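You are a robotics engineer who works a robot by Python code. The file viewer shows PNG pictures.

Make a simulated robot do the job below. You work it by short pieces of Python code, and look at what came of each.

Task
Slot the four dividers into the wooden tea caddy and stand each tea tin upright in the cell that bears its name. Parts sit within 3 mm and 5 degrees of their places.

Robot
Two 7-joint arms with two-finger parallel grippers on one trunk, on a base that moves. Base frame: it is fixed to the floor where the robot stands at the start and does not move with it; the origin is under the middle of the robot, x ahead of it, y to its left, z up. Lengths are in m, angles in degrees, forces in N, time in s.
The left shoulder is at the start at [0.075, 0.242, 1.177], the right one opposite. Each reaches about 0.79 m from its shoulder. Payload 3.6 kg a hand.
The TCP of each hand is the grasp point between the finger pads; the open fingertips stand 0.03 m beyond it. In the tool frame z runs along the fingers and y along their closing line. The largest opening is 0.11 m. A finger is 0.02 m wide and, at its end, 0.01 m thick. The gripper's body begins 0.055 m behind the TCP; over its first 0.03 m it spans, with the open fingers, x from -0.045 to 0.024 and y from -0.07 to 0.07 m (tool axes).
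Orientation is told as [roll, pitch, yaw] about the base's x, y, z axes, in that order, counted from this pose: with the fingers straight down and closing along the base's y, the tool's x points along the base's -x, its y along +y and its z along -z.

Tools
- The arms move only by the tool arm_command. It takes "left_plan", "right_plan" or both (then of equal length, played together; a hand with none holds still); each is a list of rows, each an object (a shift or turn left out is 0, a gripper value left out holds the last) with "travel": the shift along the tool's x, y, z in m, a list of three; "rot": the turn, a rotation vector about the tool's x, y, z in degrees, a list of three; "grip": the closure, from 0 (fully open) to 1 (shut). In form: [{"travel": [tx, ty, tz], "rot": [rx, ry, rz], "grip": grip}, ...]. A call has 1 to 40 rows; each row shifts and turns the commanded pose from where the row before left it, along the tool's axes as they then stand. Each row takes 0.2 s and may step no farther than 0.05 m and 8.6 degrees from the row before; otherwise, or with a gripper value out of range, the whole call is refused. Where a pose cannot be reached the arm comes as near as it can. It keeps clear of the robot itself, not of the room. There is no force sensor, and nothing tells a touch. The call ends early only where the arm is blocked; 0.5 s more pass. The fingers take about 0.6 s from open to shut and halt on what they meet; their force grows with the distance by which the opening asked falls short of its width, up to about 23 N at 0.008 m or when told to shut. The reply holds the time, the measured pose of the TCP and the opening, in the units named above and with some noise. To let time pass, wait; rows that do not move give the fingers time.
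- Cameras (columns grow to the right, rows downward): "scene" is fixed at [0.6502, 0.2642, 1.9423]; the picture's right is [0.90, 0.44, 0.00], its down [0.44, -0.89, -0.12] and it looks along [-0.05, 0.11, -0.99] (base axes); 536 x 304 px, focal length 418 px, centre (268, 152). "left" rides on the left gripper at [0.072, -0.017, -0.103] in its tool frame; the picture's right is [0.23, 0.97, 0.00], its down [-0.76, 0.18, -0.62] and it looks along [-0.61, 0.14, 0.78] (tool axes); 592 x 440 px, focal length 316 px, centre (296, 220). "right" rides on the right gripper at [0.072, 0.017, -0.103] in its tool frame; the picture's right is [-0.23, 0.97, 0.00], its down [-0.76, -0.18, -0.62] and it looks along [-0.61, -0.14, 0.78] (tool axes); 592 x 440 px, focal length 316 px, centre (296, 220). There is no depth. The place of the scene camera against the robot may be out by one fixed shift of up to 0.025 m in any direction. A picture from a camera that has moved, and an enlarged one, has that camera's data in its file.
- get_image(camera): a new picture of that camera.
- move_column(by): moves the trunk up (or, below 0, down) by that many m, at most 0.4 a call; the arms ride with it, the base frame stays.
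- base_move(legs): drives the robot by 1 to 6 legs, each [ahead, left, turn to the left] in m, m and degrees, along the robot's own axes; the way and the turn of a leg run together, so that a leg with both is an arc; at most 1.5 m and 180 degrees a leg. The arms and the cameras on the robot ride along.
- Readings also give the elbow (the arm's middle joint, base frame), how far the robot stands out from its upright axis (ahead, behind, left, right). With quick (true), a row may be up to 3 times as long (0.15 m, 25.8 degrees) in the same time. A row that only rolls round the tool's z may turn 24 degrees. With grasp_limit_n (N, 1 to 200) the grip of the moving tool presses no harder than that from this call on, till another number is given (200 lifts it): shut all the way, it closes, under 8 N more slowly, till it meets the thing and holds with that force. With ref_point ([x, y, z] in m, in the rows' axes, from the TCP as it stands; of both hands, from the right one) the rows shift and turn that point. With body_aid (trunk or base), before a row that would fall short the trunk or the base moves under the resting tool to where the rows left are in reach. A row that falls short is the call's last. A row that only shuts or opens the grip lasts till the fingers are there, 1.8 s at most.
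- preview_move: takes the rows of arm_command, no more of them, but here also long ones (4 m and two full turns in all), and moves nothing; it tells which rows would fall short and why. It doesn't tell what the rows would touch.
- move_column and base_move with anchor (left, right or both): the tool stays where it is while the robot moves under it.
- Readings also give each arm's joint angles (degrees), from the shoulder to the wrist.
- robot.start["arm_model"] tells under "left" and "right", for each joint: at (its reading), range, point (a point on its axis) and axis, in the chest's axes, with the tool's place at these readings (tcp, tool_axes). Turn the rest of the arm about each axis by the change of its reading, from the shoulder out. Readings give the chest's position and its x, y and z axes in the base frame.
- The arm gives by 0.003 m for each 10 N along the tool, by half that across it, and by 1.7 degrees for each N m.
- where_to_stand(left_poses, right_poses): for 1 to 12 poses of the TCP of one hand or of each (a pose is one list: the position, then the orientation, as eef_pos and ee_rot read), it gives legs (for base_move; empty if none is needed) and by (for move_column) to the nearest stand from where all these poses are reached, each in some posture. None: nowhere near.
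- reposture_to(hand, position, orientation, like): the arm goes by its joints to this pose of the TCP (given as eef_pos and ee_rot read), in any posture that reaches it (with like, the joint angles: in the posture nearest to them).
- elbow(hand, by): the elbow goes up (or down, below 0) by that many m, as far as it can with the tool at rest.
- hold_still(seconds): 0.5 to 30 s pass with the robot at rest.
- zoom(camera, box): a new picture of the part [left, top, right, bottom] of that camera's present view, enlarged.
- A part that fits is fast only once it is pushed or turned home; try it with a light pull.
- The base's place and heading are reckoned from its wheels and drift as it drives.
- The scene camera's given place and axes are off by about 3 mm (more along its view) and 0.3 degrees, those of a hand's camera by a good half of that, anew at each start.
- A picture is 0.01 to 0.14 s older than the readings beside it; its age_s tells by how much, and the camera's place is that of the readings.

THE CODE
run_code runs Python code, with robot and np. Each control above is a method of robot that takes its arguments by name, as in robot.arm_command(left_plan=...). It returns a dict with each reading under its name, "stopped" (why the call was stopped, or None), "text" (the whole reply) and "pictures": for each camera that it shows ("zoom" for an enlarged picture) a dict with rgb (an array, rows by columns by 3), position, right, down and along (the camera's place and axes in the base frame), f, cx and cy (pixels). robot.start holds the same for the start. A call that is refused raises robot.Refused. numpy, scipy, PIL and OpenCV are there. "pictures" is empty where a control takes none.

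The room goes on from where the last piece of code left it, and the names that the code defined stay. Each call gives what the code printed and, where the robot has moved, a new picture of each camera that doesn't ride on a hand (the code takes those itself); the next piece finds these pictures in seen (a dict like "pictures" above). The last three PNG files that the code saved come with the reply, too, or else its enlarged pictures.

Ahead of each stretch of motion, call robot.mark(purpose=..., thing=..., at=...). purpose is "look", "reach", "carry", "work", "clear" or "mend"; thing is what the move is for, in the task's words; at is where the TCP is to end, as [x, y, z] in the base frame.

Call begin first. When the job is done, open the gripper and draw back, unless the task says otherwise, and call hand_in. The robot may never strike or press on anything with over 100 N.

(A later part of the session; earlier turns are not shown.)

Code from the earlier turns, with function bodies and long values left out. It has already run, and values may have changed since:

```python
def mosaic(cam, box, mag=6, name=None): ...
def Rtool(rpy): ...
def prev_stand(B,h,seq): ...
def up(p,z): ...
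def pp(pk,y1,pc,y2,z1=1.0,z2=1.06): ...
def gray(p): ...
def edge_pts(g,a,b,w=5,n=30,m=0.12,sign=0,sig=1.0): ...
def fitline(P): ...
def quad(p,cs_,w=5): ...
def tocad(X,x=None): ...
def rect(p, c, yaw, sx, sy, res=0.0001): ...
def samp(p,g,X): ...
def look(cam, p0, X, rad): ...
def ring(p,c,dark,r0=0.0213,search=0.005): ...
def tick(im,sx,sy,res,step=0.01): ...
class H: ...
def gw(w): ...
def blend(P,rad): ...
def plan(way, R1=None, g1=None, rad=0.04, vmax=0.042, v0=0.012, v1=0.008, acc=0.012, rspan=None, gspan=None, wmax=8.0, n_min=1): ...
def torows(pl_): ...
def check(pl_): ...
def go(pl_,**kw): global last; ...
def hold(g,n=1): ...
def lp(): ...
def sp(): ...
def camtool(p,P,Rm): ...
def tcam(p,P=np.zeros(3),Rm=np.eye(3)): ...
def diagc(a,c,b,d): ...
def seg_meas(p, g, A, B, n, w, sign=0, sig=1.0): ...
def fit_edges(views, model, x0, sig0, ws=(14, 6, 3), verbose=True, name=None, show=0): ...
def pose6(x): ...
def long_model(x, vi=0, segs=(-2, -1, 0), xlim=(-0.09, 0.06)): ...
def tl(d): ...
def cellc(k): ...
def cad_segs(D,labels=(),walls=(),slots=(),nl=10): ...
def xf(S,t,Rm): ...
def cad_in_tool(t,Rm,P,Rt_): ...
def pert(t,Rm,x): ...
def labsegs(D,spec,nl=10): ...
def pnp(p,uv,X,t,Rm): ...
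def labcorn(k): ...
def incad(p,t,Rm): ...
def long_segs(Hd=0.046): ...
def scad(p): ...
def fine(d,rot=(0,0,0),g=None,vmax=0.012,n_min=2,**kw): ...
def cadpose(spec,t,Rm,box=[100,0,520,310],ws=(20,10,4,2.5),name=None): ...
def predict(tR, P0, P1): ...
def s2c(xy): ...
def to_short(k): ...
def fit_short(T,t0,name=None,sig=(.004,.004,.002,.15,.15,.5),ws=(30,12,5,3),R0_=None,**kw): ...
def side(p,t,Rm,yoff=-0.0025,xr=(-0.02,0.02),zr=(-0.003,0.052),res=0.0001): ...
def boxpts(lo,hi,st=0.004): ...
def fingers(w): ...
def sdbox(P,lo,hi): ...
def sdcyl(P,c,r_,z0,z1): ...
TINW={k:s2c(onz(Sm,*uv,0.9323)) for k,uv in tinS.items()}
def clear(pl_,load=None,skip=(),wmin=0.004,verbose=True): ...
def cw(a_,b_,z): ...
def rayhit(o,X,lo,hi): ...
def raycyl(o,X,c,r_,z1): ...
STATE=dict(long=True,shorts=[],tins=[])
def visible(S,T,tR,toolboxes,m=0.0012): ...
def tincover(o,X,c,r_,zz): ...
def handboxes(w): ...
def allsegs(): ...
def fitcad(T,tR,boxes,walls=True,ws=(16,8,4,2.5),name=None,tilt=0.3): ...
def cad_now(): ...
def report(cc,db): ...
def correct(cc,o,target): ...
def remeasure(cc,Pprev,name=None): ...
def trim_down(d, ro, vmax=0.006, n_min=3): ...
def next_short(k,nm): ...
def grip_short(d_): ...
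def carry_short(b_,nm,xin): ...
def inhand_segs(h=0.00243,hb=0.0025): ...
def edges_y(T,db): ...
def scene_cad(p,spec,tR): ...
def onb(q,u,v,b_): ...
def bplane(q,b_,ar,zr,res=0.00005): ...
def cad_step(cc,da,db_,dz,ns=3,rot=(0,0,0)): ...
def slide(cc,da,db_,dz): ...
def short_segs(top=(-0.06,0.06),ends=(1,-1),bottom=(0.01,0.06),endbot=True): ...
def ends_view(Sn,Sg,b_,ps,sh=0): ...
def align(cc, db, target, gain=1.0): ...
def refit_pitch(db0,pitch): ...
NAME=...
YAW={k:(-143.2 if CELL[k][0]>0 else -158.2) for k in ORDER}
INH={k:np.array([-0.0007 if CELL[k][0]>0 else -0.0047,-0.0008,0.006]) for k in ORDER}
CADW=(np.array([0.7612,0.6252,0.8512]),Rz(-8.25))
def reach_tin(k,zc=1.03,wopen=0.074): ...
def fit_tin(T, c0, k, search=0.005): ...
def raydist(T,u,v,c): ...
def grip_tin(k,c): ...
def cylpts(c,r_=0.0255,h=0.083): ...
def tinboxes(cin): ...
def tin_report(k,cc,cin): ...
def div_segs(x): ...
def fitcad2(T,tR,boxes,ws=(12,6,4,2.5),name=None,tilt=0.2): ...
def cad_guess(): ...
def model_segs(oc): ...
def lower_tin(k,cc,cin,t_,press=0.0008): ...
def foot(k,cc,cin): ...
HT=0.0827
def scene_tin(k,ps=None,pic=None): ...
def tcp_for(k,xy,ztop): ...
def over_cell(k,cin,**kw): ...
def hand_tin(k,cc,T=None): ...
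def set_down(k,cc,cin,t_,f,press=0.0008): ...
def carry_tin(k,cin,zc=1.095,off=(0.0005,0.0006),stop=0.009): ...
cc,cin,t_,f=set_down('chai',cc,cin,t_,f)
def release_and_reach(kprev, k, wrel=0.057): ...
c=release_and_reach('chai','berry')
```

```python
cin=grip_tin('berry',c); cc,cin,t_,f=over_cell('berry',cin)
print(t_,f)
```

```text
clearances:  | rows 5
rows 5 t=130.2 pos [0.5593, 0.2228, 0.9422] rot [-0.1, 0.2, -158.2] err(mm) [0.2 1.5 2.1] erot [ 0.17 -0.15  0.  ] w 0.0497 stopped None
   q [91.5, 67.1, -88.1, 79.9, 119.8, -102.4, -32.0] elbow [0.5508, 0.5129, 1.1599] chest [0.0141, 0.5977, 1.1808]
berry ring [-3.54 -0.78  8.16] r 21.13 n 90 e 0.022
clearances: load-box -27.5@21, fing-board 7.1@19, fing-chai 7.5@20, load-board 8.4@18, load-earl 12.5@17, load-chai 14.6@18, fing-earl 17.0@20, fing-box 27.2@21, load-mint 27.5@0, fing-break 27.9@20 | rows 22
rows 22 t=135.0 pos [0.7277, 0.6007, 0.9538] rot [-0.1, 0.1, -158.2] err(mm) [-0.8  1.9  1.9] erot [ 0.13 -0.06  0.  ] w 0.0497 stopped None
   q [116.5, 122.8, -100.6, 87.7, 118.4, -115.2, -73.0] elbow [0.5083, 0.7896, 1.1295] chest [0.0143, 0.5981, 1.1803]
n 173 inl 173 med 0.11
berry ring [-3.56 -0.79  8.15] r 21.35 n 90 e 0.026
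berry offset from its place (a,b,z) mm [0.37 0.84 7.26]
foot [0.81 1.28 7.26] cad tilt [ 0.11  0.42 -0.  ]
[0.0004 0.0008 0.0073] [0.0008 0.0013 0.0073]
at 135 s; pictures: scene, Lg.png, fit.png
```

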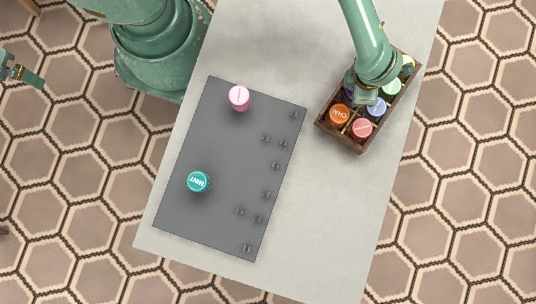

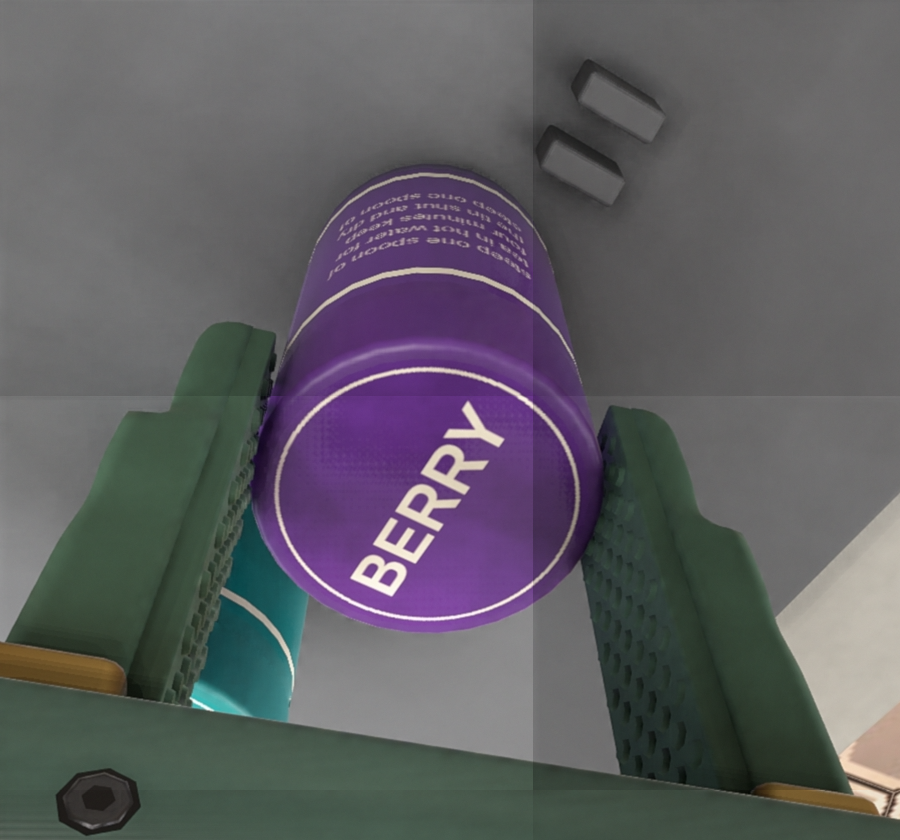

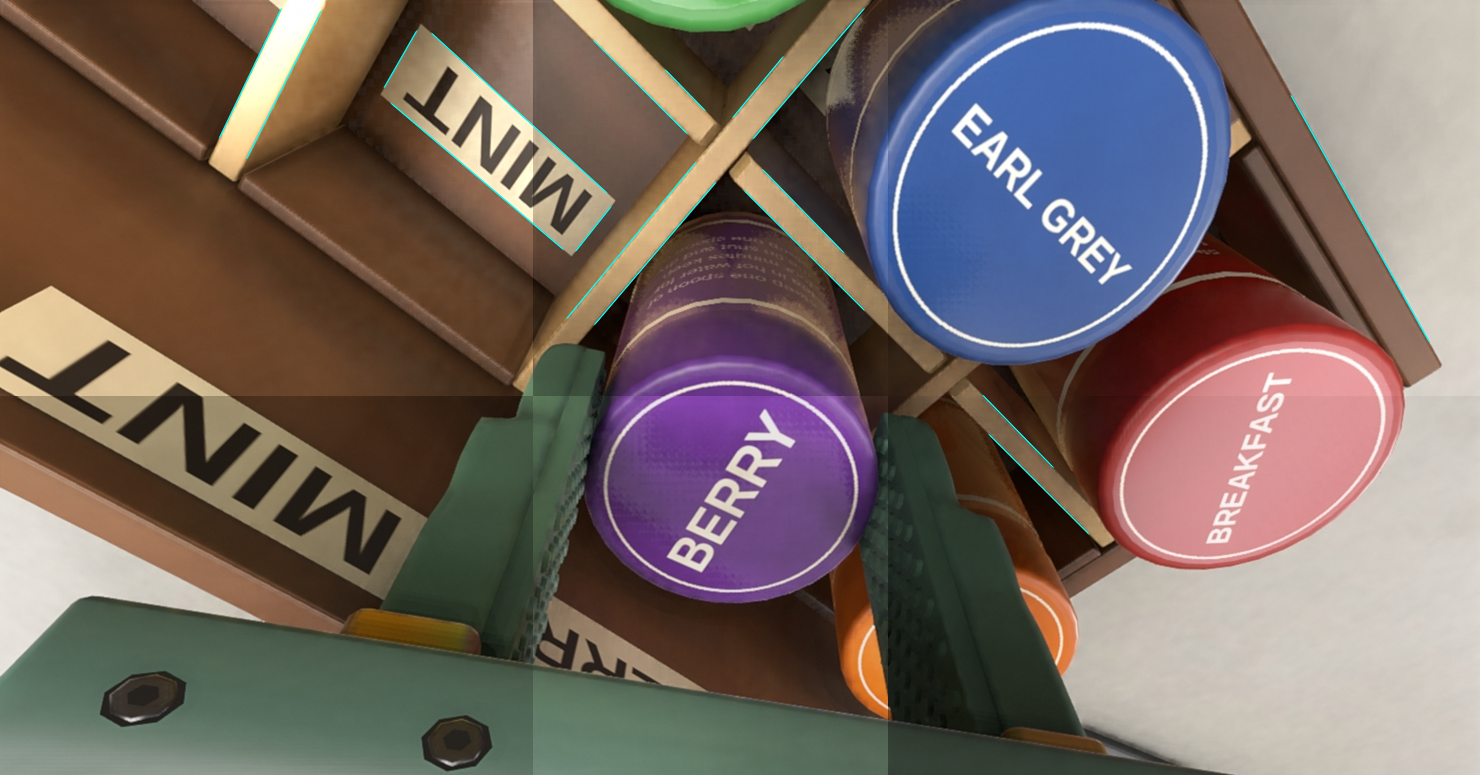

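```python
T=tcam(mosaic('left',[0,0,592,310],2.5))
cc=fitcad2(T,cc,tinboxes(cin),name='fit.png');cin=fit_tin(T,cin,'berry',0.002)
t_=tin_report('berry',cc,cin);f=foot('berry',cc,cin)
for k in ('chai','break','earl'): hand_tin(k,cc,T)
for k in ('chai','break'): scene_tin(k)
print(CADW)
```

```text
n 173 inl 173 med 0.11
berry ring [-3.56 -0.79  8.14] r 21.35 n 90 e 0.027
berry offset from its place (a,b,z) mm [0.37 0.84 7.27]
foot [0.81 1.28 7.27] cad tilt [ 0.11  0.42 -0.  ]
hand: chai offset [-0.62 -1.86 -0.84] n 41 e 0.019
hand: break offset [-0.78  0.36 -0.83] n 90 e 0.03
hand: earl offset [-0.57 -1.08 -0.44] n 90 e 0.004
scene: chai offset [-0.58 -2.13] r 21.42 n 90 e 0.013
scene: break offset [-0.61  0.26] r 21.41 n 90 e 0.02
(array([0.7612, 0.6252, 0.8512]), array([[ 0.9897,  0.1435,  0.    ],
       [-0.1435,  0.9897,  0.    ],
       [ 0.    ,  0.    ,  1.    ]]))
at 135 s; pictures: fit.png
```

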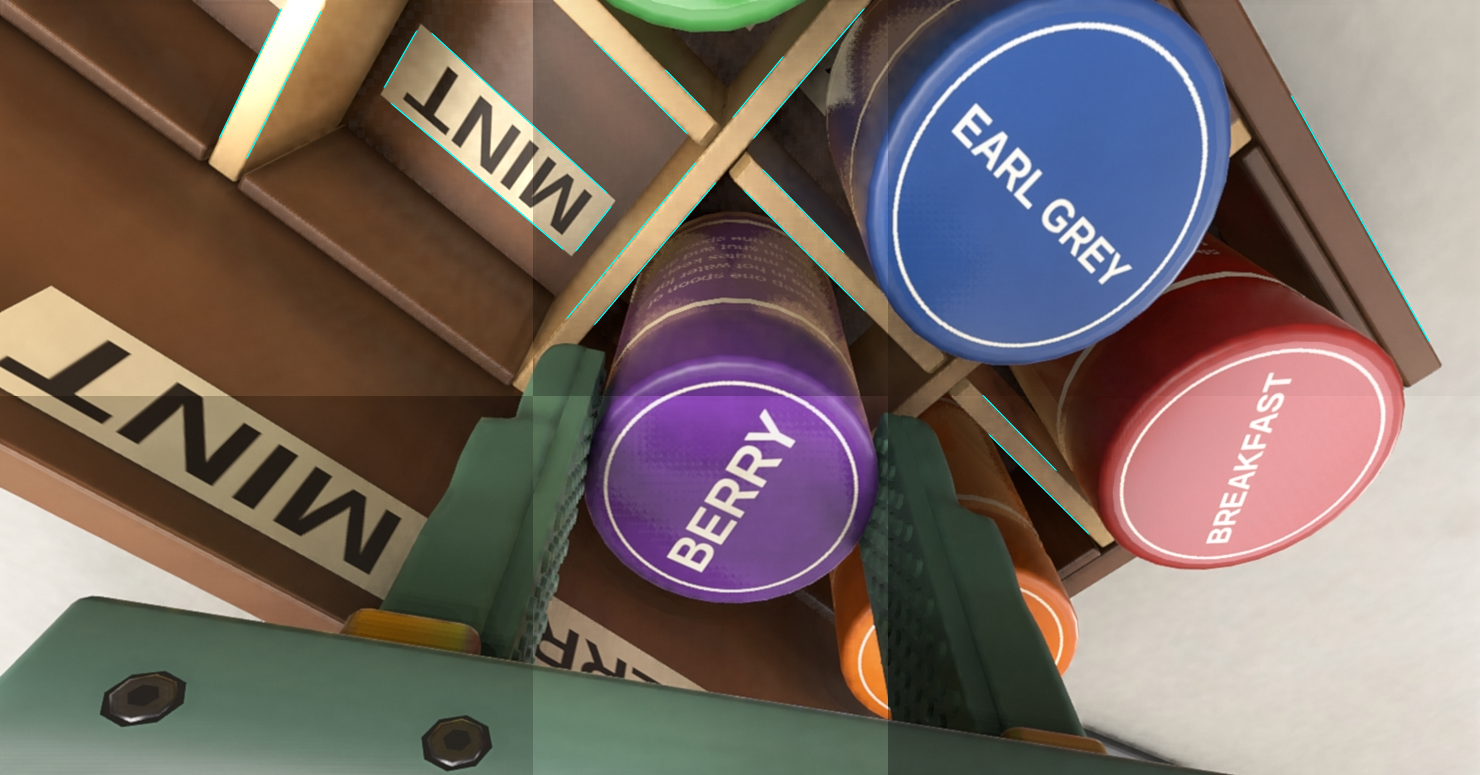

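```python
def set_down(k,cc,cin,t_,f,press=0.0008,aim=(0.0003,0.0009)):
    m=np.r_[(t_[:2]+f[:2])/2-np.array(aim),f[2]+press];d=-(H.R@cc[1])@m
    assert np.abs(m[:2]).max()<0.005 and 0.003<m[2]<0.016
    print('move',(d*1000).round(2))
    pl_=[(H.p+[d[0]*a_,d[1]*a_,d[2]*b_],H.R,H.g) for a_,b_ in((0.7,0.35),(1,0.75),(1,1))]
    Pprev=(H.p.copy(),H.R.copy());go(pl_)
    T=tcam(mosaic('left',[0,0,592,310],2.5))
    cc=fitcad2(T,predict(cc,Pprev,(H.p,H.R)),tinboxes(cin),name='fit.png',ws=(14,8,4,2.5));cin=fit_tin(T,cin,k,0.002)
    t_=tin_report(k,cc,cin);f=foot(k,cc,cin);return cc,cin,t_,f
cc,cin,t_,f=set_down('berry',cc,cin,t_,f)
```

```text
move [-0.34 -0.2  -8.07]
rows 3 t=135.9 pos [0.7284, 0.5982, 0.9451] rot [-0.1, 0.2, -158.2] err(mm) [ 0.2 -0.4  1.3] erot [ 0.17 -0.15  0.  ] w 0.0497 stopped None
   q [117.1, 122.9, -102.1, 87.5, 117.3, -113.7, -73.8] elbow [0.511, 0.7921, 1.1239] chest [0.0153, 0.5987, 1.1795]
n 165 inl 162 med 0.1
berry ring [-3.56 -0.78  8.15] r 21.35 n 90 e 0.028
berry offset from its place (a,b,z) mm [ 0.55 -0.3  -0.1 ]
foot [ 1.03  0.18 -0.1 ] cad tilt [ 0.12  0.46 -0.  ]
at 136 s; pictures: scene, fit.png
```

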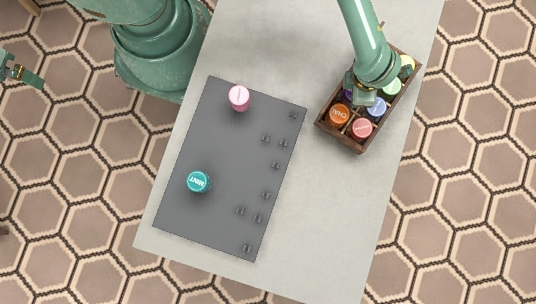

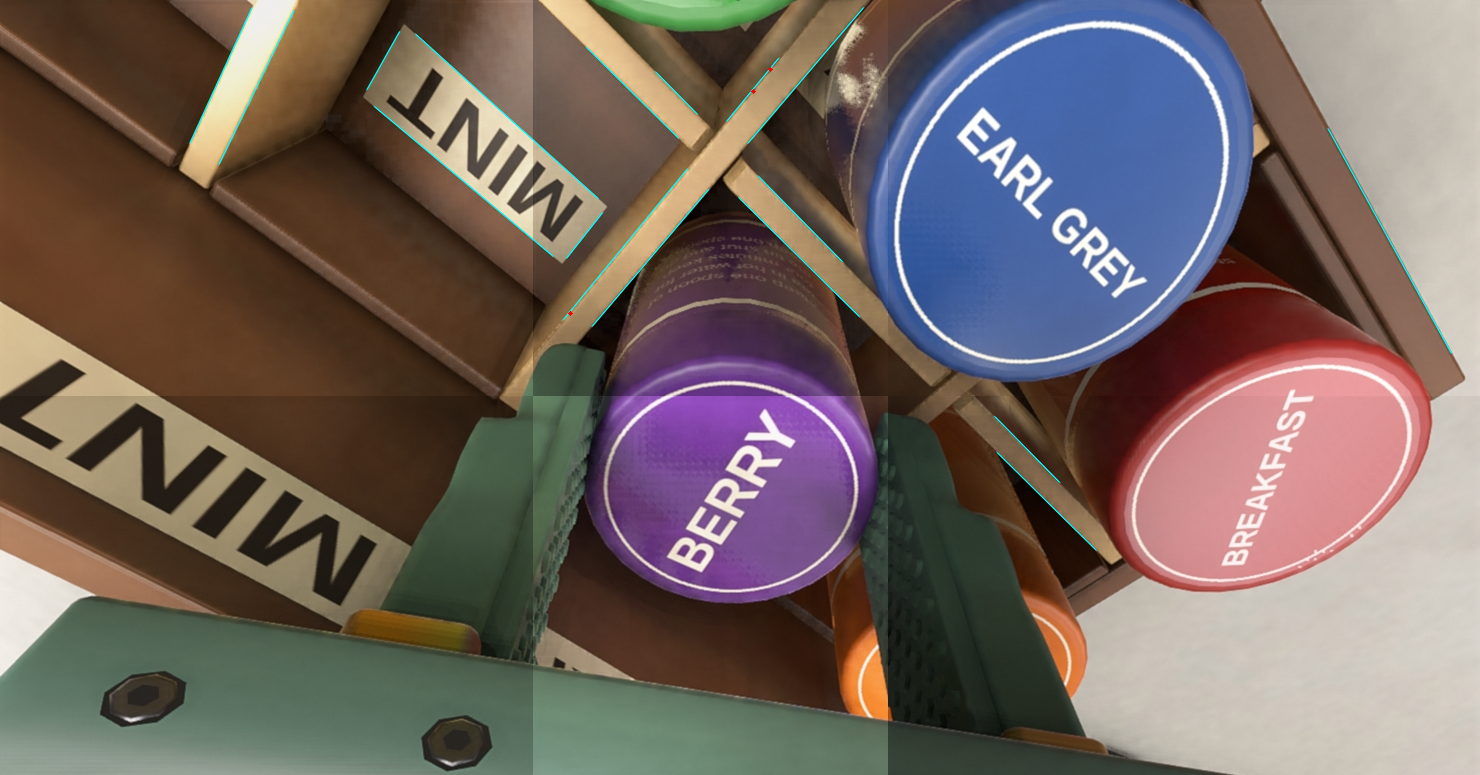

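```python
assert np.linalg.norm((t_+f)[:2]/2)<0.0018 and abs(f[2])<0.0012
c=release_and_reach('berry','mint');print(c,INH['mint']);scene_tin('chai')
```

```text
clearances: fing-board 5.1@0, fing-chai 5.2@0, fing-earl 17.4@0, fing-mint 19.0@15, fing-box 22.8@0, fing-break 24.5@0, body-board 29.8@0 | rows 16
rows 1 t=136.6 pos [0.7285, 0.5985, 0.9453] rot [-0.1, 0.2, -158.2] err(mm) [ 0.3 -0.1  1.5] erot [ 0.17 -0.15  0.  ] w 0.0569 stopped None
   q [117.0, 122.8, -102.1, 87.4, 117.3, -113.7, -73.9] elbow [0.511, 0.7921, 1.1239] chest [0.0151, 0.5987, 1.1795]
rows 16 t=140.2 pos [0.4818, 0.2354, 0.9769] rot [-0.1, 0.3, -158.0] err(mm) [-1.4  2.9  0.9] erot [ 0.2  -0.24  0.2 ] w 0.0739 stopped None
   q [91.6, 68.2, -82.6, 97.0, 123.4, -111.3, -11.7] elbow [0.5541, 0.5149, 1.1633] chest [0.015, 0.5985, 1.1798]
mint ring [-4.49  1.26 42.37] r 21.44 n 90 e 0.028
scene: berry offset [ 0.13 -0.33] r 21.4 n 90 e 0.014
[-0.0045  0.0013  0.0424] [-0.0045 -0.0008  0.007 ]
scene: chai offset [-0.56 -2.11] r 21.4 n 90 e 0.017
at 140 s; pictures: scene, Lt.png
```

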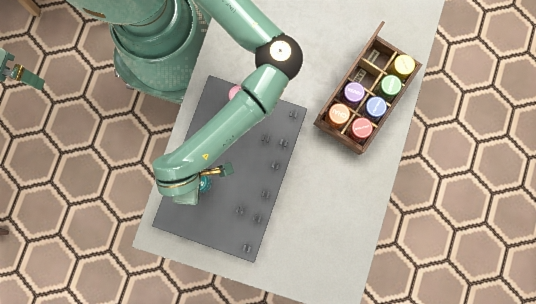

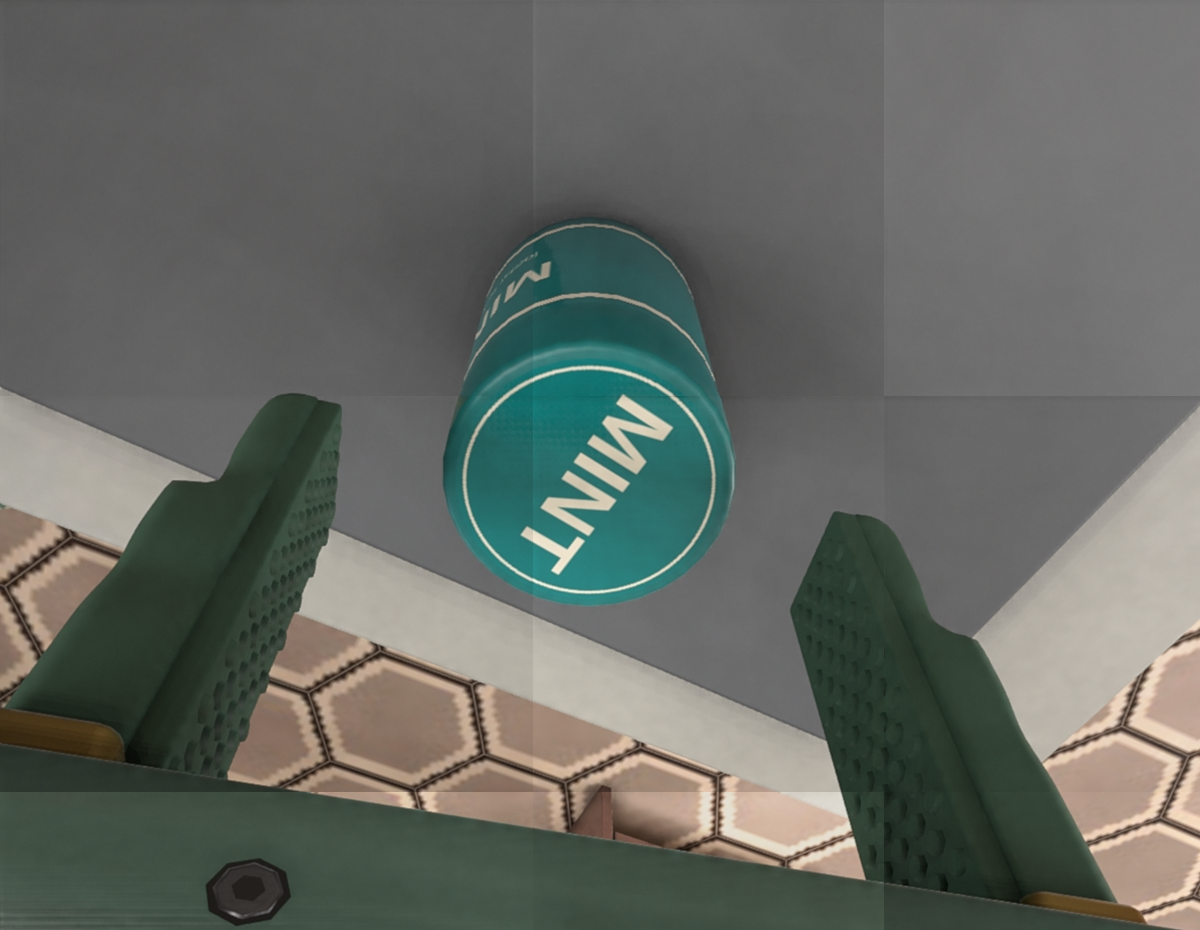

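```python
cin=grip_tin('mint',c); cc,cin,t_,f=over_cell('mint',cin)
print(t_,f)
```

```text
clearances:  | rows 4
rows 4 t=141.7 pos [0.4824, 0.2295, 0.9423] rot [0.1, -0.2, -158.3] err(mm) [-1.5 -1.1  1.7] erot [-0.17  0.15 -0.1 ] w 0.0494 stopped None
   q [86.5, 67.3, -82.3, 95.2, 117.9, -104.8, -16.0] elbow [0.5503, 0.512, 1.1503] chest [0.015, 0.5986, 1.1798]
mint ring [-4.06 -0.52  6.85] r 21.38 n 90 e 0.073
clearances: load-box -27.6@23, fing-board 7.5@21, fing-berry 8.1@22, load-board 8.4@20, load-green 12.6@19, load-berry 14.6@20, fing-green 16.5@22, fing-box 25.8@23, fing-earl 28.1@22 | rows 24
rows 24 t=147.0 pos [0.7382, 0.6645, 0.9518] rot [0.1, -0.1, -158.3] err(mm) [-0.   0.9  1.3] erot [-0.13  0.06 -0.1 ] w 0.0495 stopped None
   q [119.5, 129.0, -97.3, 84.2, 117.4, -120.3, -80.6] elbow [0.4901, 0.8129, 1.1118] chest [0.0151, 0.5987, 1.1792]
n 186 inl 181 med 0.1
mint ring [-4.04 -0.52  6.83] r 21.35 n 90 e 0.064
mint offset from its place (a,b,z) mm [-0.51 -0.92  8.22]
foot [-0.13 -0.83  8.22] cad tilt [-0.07  0.26 -0.  ]
[-0.0005 -0.0009  0.0082] [-0.0001 -0.0008  0.0082]
at 147 s; pictures: scene, Lg.png, fit.png
```

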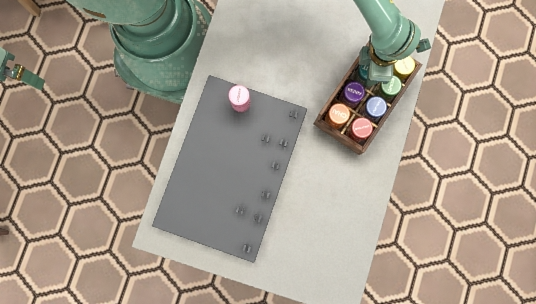

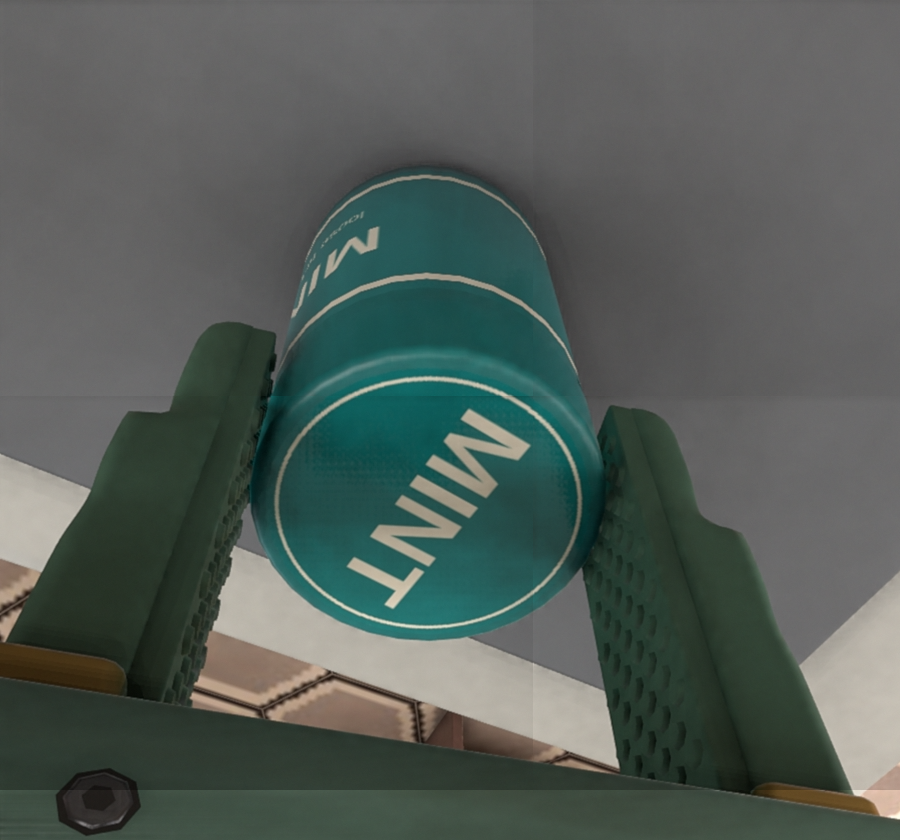

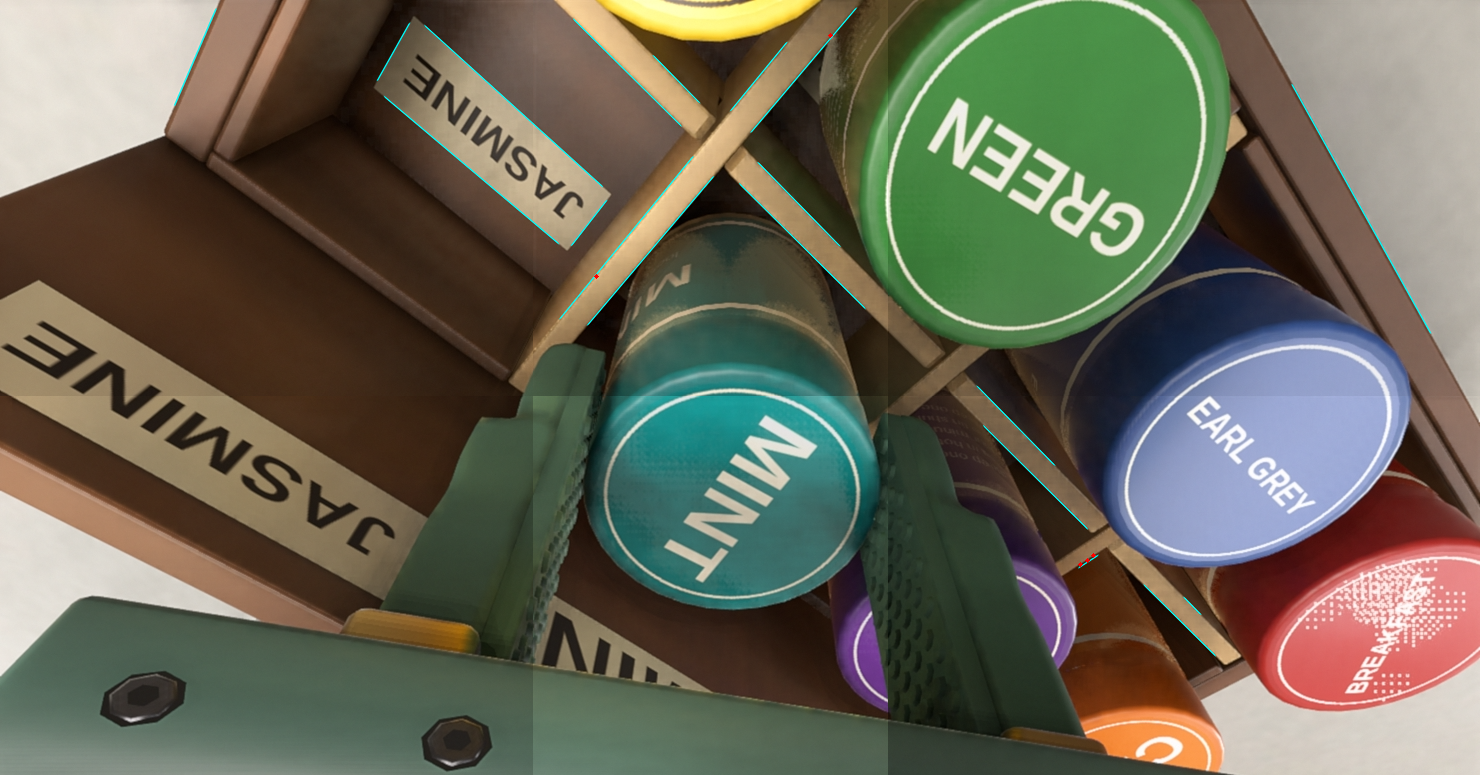

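```python
cc,cin,t_,f=set_down('mint',cc,cin,t_,f,aim=(0.0003,0.0004))
```

```text
move [ 0.77  1.13 -9.03]
rows 3 t=148.1 pos [0.7385, 0.6671, 0.9441] rot [0.3, -0.2, -158.3] err(mm) [-0.5  2.4  2.6] erot [-0.35  0.07 -0.1 ] w 0.0495 stopped None
   q [121.1, 129.4, -98.2, 83.5, 116.2, -120.0, -81.7] elbow [0.4884, 0.8122, 1.1032] chest [0.0143, 0.5973, 1.178]
n 167 inl 159 med 0.1
mint ring [-4.01 -0.53  6.79] r 21.36 n 90 e 0.069
mint offset from its place (a,b,z) mm [ 0.38  1.55 -0.28]
foot [ 0.9   1.46 -0.28] cad tilt [-0.23  0.28 -0.  ]
at 148 s; pictures: scene, fit.png
```

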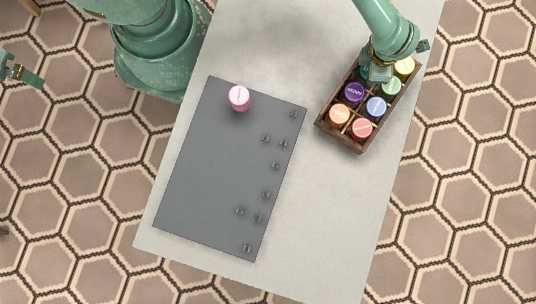

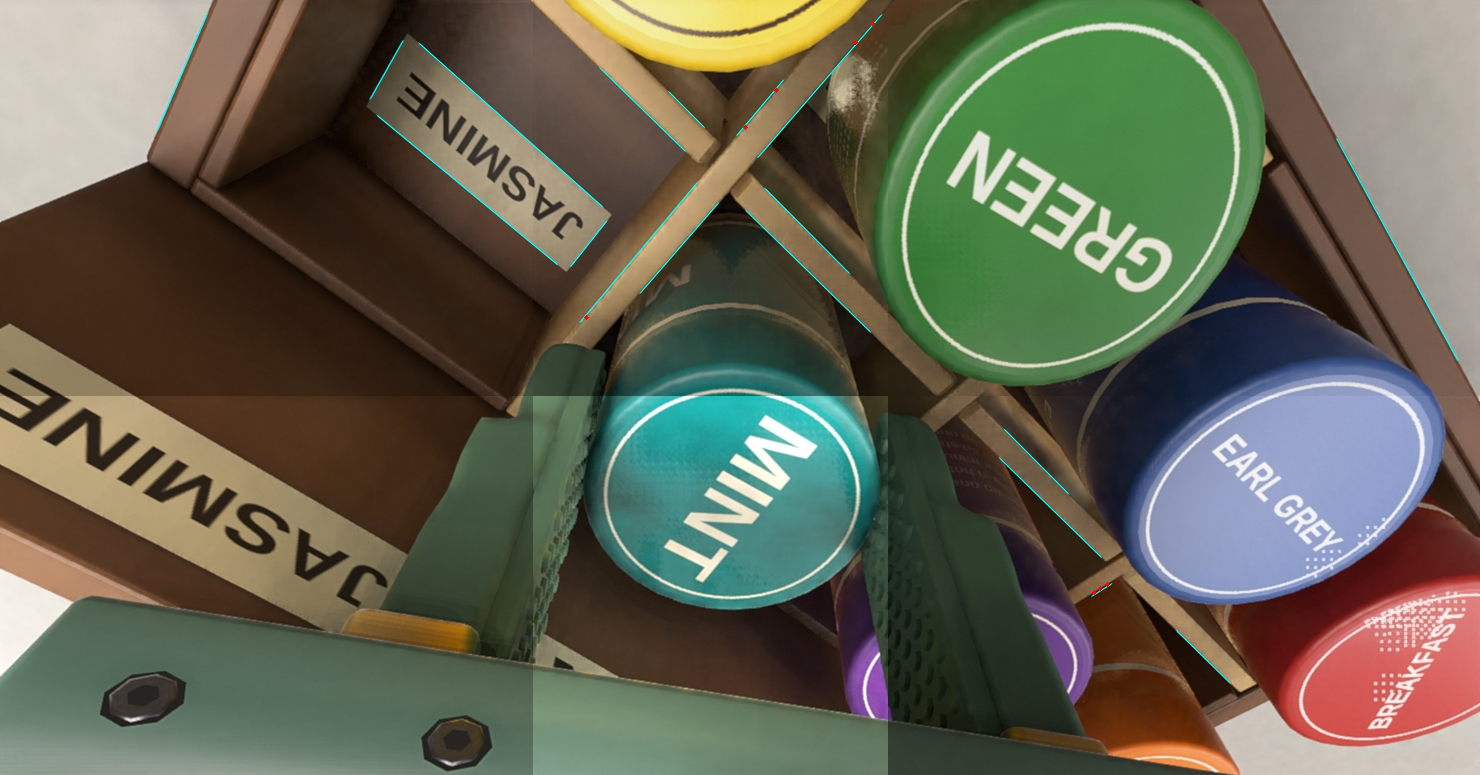

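```python
assert np.linalg.norm((t_+f)[:2]/2)<0.0018 and abs(f[2])<0.0012
c=release_and_reach('mint','jas');print(c,INH['jas'])
for k in ('berry','chai'): scene_tin(k)
```

```text
clearances: fing-board 5.0@2, fing-berry 7.5@0, fing-green 15.3@0, fing-jas 19.0@12, fing-box 20.6@0, fing-earl 24.5@0, body-board 27.6@0 | rows 13
rows 1 t=148.7 pos [0.7387, 0.6657, 0.9424] rot [0.2, -0.1, -158.3] err(mm) [-0.3  1.   0.9] erot [-0.22  0.02 -0.1 ] w 0.0567 stopped None
   q [121.2, 129.4, -98.4, 83.5, 116.0, -119.8, -81.8] elbow [0.4884, 0.8122, 1.1032] chest [0.0145, 0.5971, 1.1779]
rows 13 t=151.6 pos [0.4793, 0.4663, 0.9788] rot [0.0, 0.2, -158.1] err(mm) [0.9 1.4 2.8] erot [ 0.07 -0.19  0.1 ] w 0.0737 stopped None
   q [91.8, 112.5, -86.1, 138.6, 122.5, -104.4, -17.7] elbow [0.5395, 0.7464, 1.1876] chest [0.0146, 0.5971, 1.1784]
jas ring [-6.27 -2.26 44.68] r 21.11 n 90 e 0.031
scene: mint offset [-0.09  2.27] r 21.4 n 90 e 0.011
[-0.0063 -0.0023  0.0447] [-0.0045 -0.0008  0.007 ]
scene: berry offset [ 0.12 -0.32] r 21.41 n 90 e 0.016
scene: chai offset [-0.57 -2.1 ] r 21.41 n 90 e 0.021
at 152 s; pictures: scene, Lt.png
```

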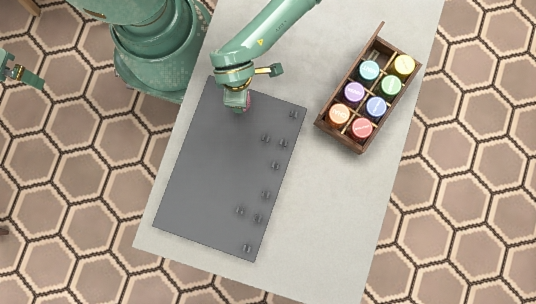

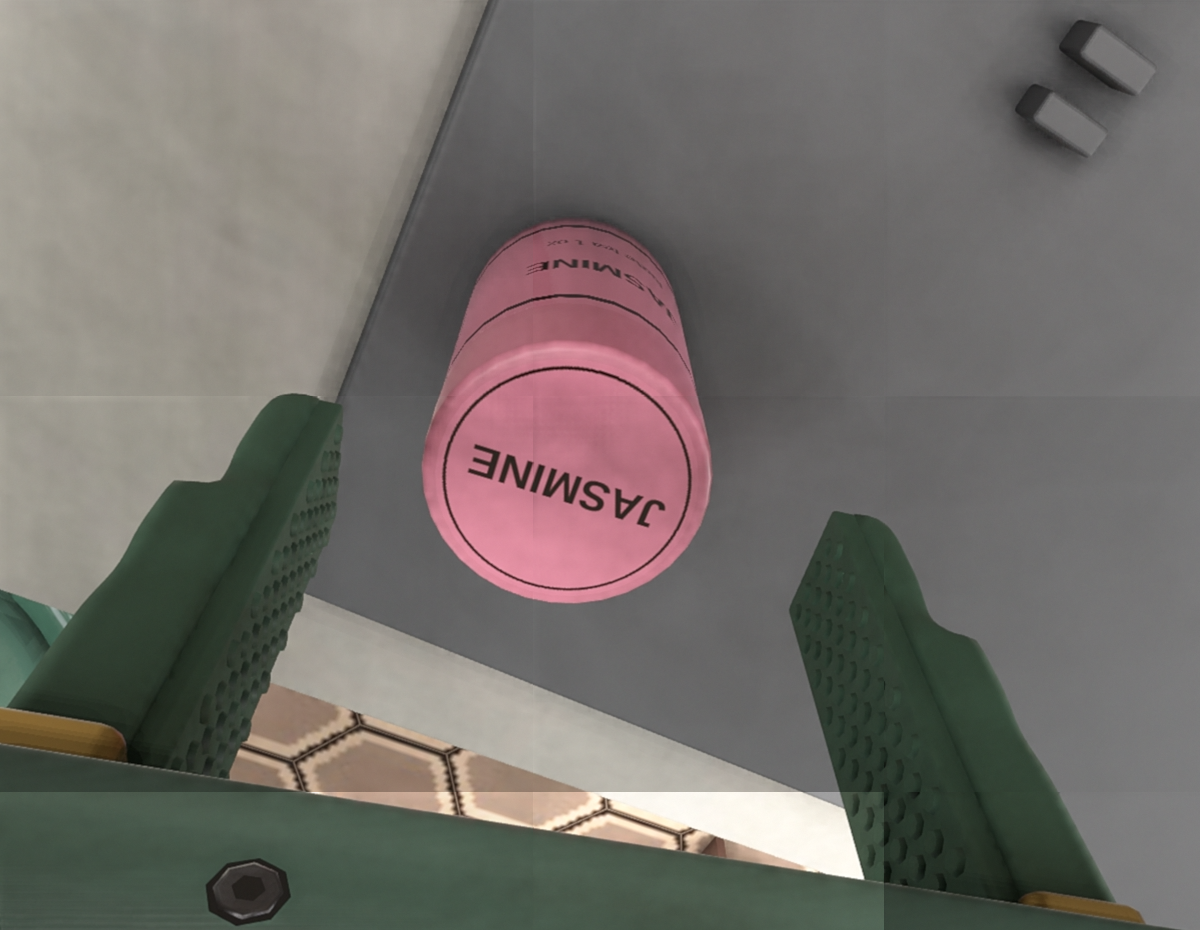

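```python
cin=grip_tin('jas',c); cc,cin,t_,f=over_cell('jas',cin)
print(t_,f)
T=tcam(mosaic('left',[0,0,592,310],2.5))
for k in ('mint','camo','green'): hand_tin(k,cc,T)
```

```text
clearances:  | rows 5
rows 5 t=153.3 pos [0.4774, 0.4667, 0.9414] rot [0.0, 0.1, -158.3] err(mm) [1.1 1.1 3.1] erot [ 0.04 -0.09 -0.1 ] w 0.0498 stopped None
   q [93.8, 111.2, -97.3, 138.2, 111.6, -96.9, -19.8] elbow [0.5419, 0.7438, 1.1829] chest [0.0144, 0.5984, 1.1808]
jas ring [-3.61 -0.8   7.06] r 21.34 n 90 e 0.031
clearances: load-box -27.6@20, fing-board 7.2@18, fing-mint 7.6@19, load-board 8.4@17, load-camo 12.7@16, load-mint 14.6@17, fing-camo 16.9@19, fing-box 26.1@20, fing-green 27.9@19 | rows 21
rows 21 t=158.0 pos [0.7453, 0.7277, 0.9538] rot [0.0, 0.1, -158.3] err(mm) [-2.   0.2  3. ] erot [ 0.04 -0.09 -0.1 ] w 0.0498 stopped None
   q [120.0, 132.9, -92.7, 77.9, 116.0, -123.3, -90.0] elbow [0.476, 0.827, 1.1082] chest [0.0148, 0.5966, 1.1775]
n 91 inl 91 med 0.08
jas ring [-3.58 -0.8   7.01] r 21.36 n 90 e 0.02
jas offset from its place (a,b,z) mm [ 0.21 -0.44  9.84]
foot [-0.3  -0.3   9.84] cad tilt [ 0.26 -0.26  0.  ]
[ 0.0002 -0.0004  0.0098] [-0.0003 -0.0003  0.0098]
hand: mint offset [0.44 2.61 0.33] n 45 e 0.028
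hand: camo offset [-0.34 -1.86 -0.43] n 90 e 0.04
hand: green offset [ 0.52  0.63 -0.63] n 90 e 0.074
at 158 s; pictures: scene, Lg.png, fit.png
```

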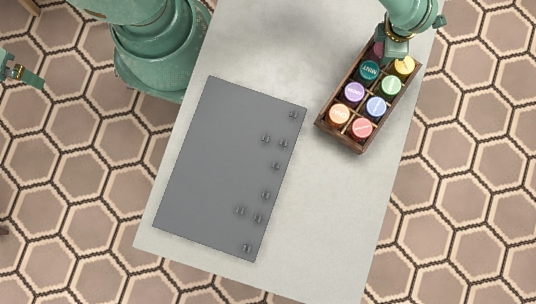

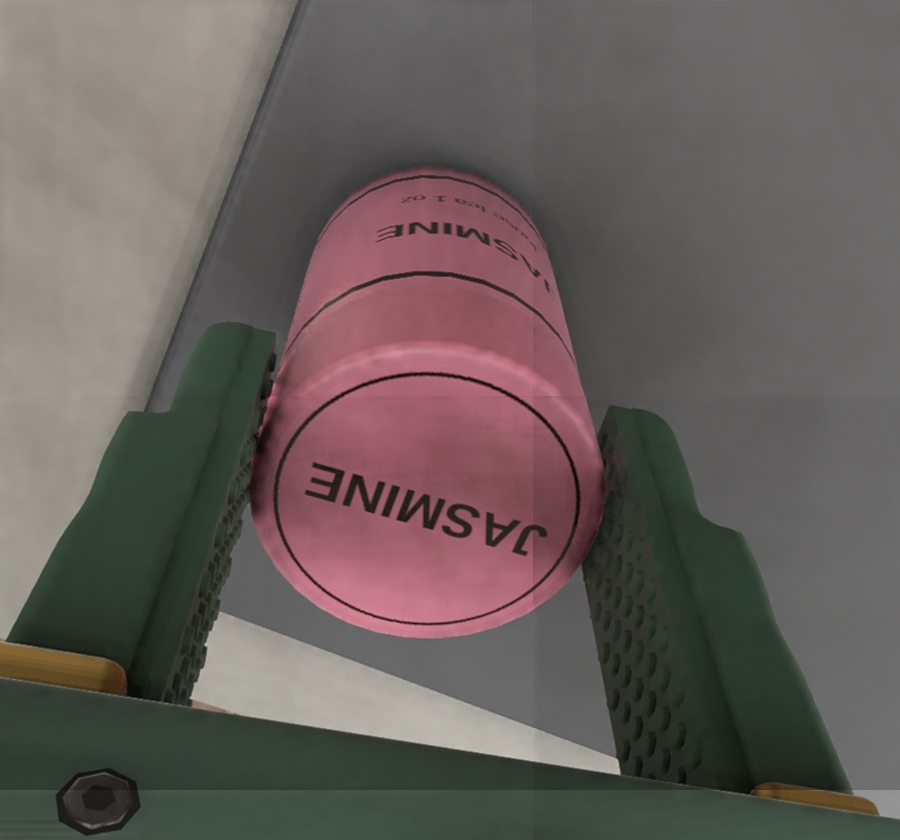

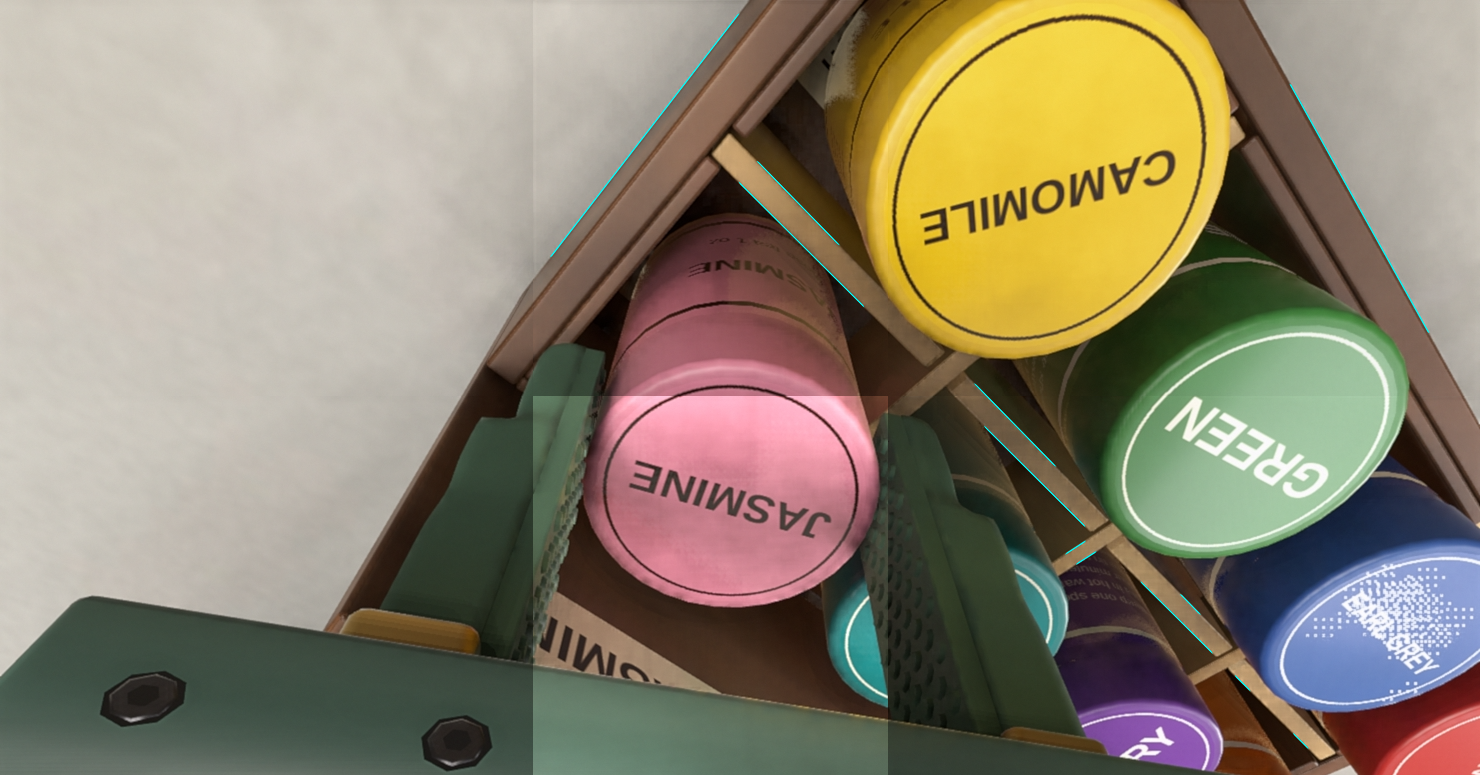

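```python
cc,cin,t_,f=set_down('jas',cc,cin,t_,f,press=0.0004,aim=(-0.0003,-0.0003))
T=tcam(mosaic('left',[0,0,592,310],2.5))
for k in ('mint','camo','green'): hand_tin(k,cc,T)
```

```text
move [ -0.16   0.03 -10.25]
rows 3 t=158.9 pos [0.7459, 0.7286, 0.9441] rot [0.1, 0.3, -158.3] err(mm) [-1.2  1.1  3.6] erot [ 0.02 -0.32 -0.1 ] w 0.0498 stopped None
   q [122.8, 133.1, -94.1, 77.5, 113.7, -123.3, -90.5] elbow [0.4755, 0.8218, 1.0981] chest [0.0137, 0.5988, 1.1791]
n 83 inl 83 med 0.08
jas ring [-3.59 -0.79  7.01] r 21.35 n 90 e 0.011
jas offset from its place (a,b,z) mm [ 0.78 -0.63  0.52]
foot [ 0.34 -0.5   0.52] cad tilt [ 0.23 -0.22  0.  ]
hand: mint offset [0.48 2.61 0.15] n 39 e 0.066
hand: camo offset [-0.3  -1.74 -0.42] n 90 e 0.039
hand: green offset [ 0.56  0.78 -0.56] n 90 e 0.095
at 159 s; pictures: scene, fit.png
```

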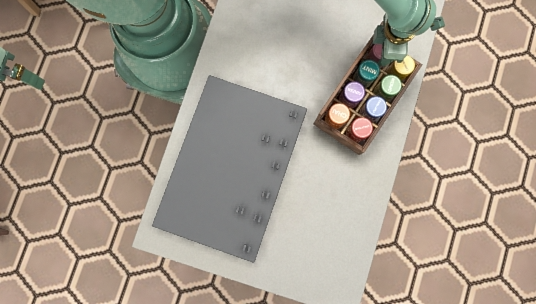

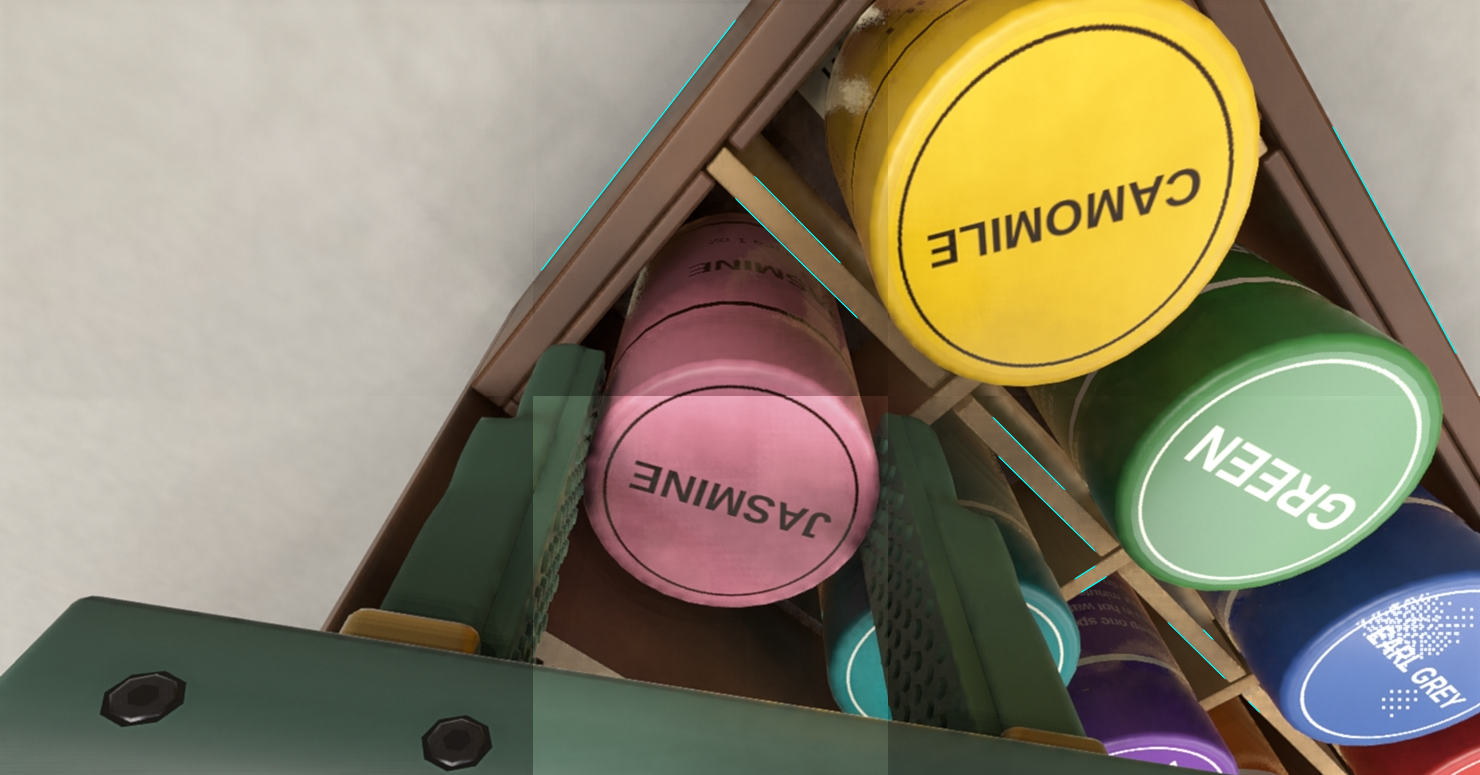

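```python
p0=H.p+[0,0,-0.001]
go([(p0,H.R,H.g)]+[(p0,H.R,H.g)])
robot.mark(purpose='clear',thing=NAME['jas'],at=[float(H.p[0]),float(H.p[1]),1.05])
go(hold(gw(0.0555)))
c=cellc('jas');TINW['jas']=cw(c[0],c[1],0)[:2];STATE['tins'].append('jas')
Pprev=(H.p.copy(),H.R.copy())
pl_=plan([up(H.p,1.05)],None,gw(0.095),gspan=(0.065,0.0),v0=0.008,v1=0.008)
for p,R_,g_ in pl_: print(p.round(4),round(g_,3))
o=clear(pl_,skip=['jas'])
assert min(v for v,i in o.values())>0.004
go(pl_)
T=tcam(mosaic('left',[0,0,592,330],2.5,'Lall.png'))
```

```text
rows 2 t=159.4 pos [0.7458, 0.7287, 0.944] rot [0.1, 0.2, -158.3] err(mm) [-1.3  1.2  4.5] erot [-0.02 -0.22 -0.1 ] w 0.0498 stopped None
   q [122.9, 133.1, -94.0, 77.4, 113.7, -123.2, -90.7] elbow [0.4755, 0.8218, 1.0981] chest [0.0135, 0.5986, 1.179]
rows 1 t=160.1 pos [0.7459, 0.7296, 0.942] rot [0.1, 0.2, -158.2] err(mm) [-1.2  2.1  2.5] erot [-0.02 -0.22 -0.  ] w 0.0555 stopped None
   q [123.1, 133.3, -94.3, 77.5, 113.5, -123.0, -90.9] elbow [0.4743, 0.8233, 1.0932] chest [0.014, 0.5986, 1.1789]
[0.7471 0.7275 0.953 ] 0.496
[0.7471 0.7275 0.978 ] 0.496
[0.7471 0.7275 1.0115] 0.441
[0.7471 0.7275 1.0365] 0.244
[0.7471 0.7275 1.05  ] 0.138
clearances: fing-board 5.7@0, fing-mint 5.9@0, fing-camo 17.1@0, fing-box 18.2@0, fing-green 23.4@0, body-board 25.2@0 | rows 5
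rows 5 t=161.5 pos [0.7467, 0.7281, 1.0514] rot [0.2, -0.1, -158.3] err(mm) [-0.4  0.6  1.4] erot [-0.22  0.02 -0.1 ] w 0.0956 stopped None
   q [103.8, 130.0, -76.9, 76.4, 132.4, -133.7, -82.1] elbow [0.4832, 0.8263, 1.1681] chest [0.0139, 0.5976, 1.1794]
at 162 s; pictures: scene, Lall.png
```

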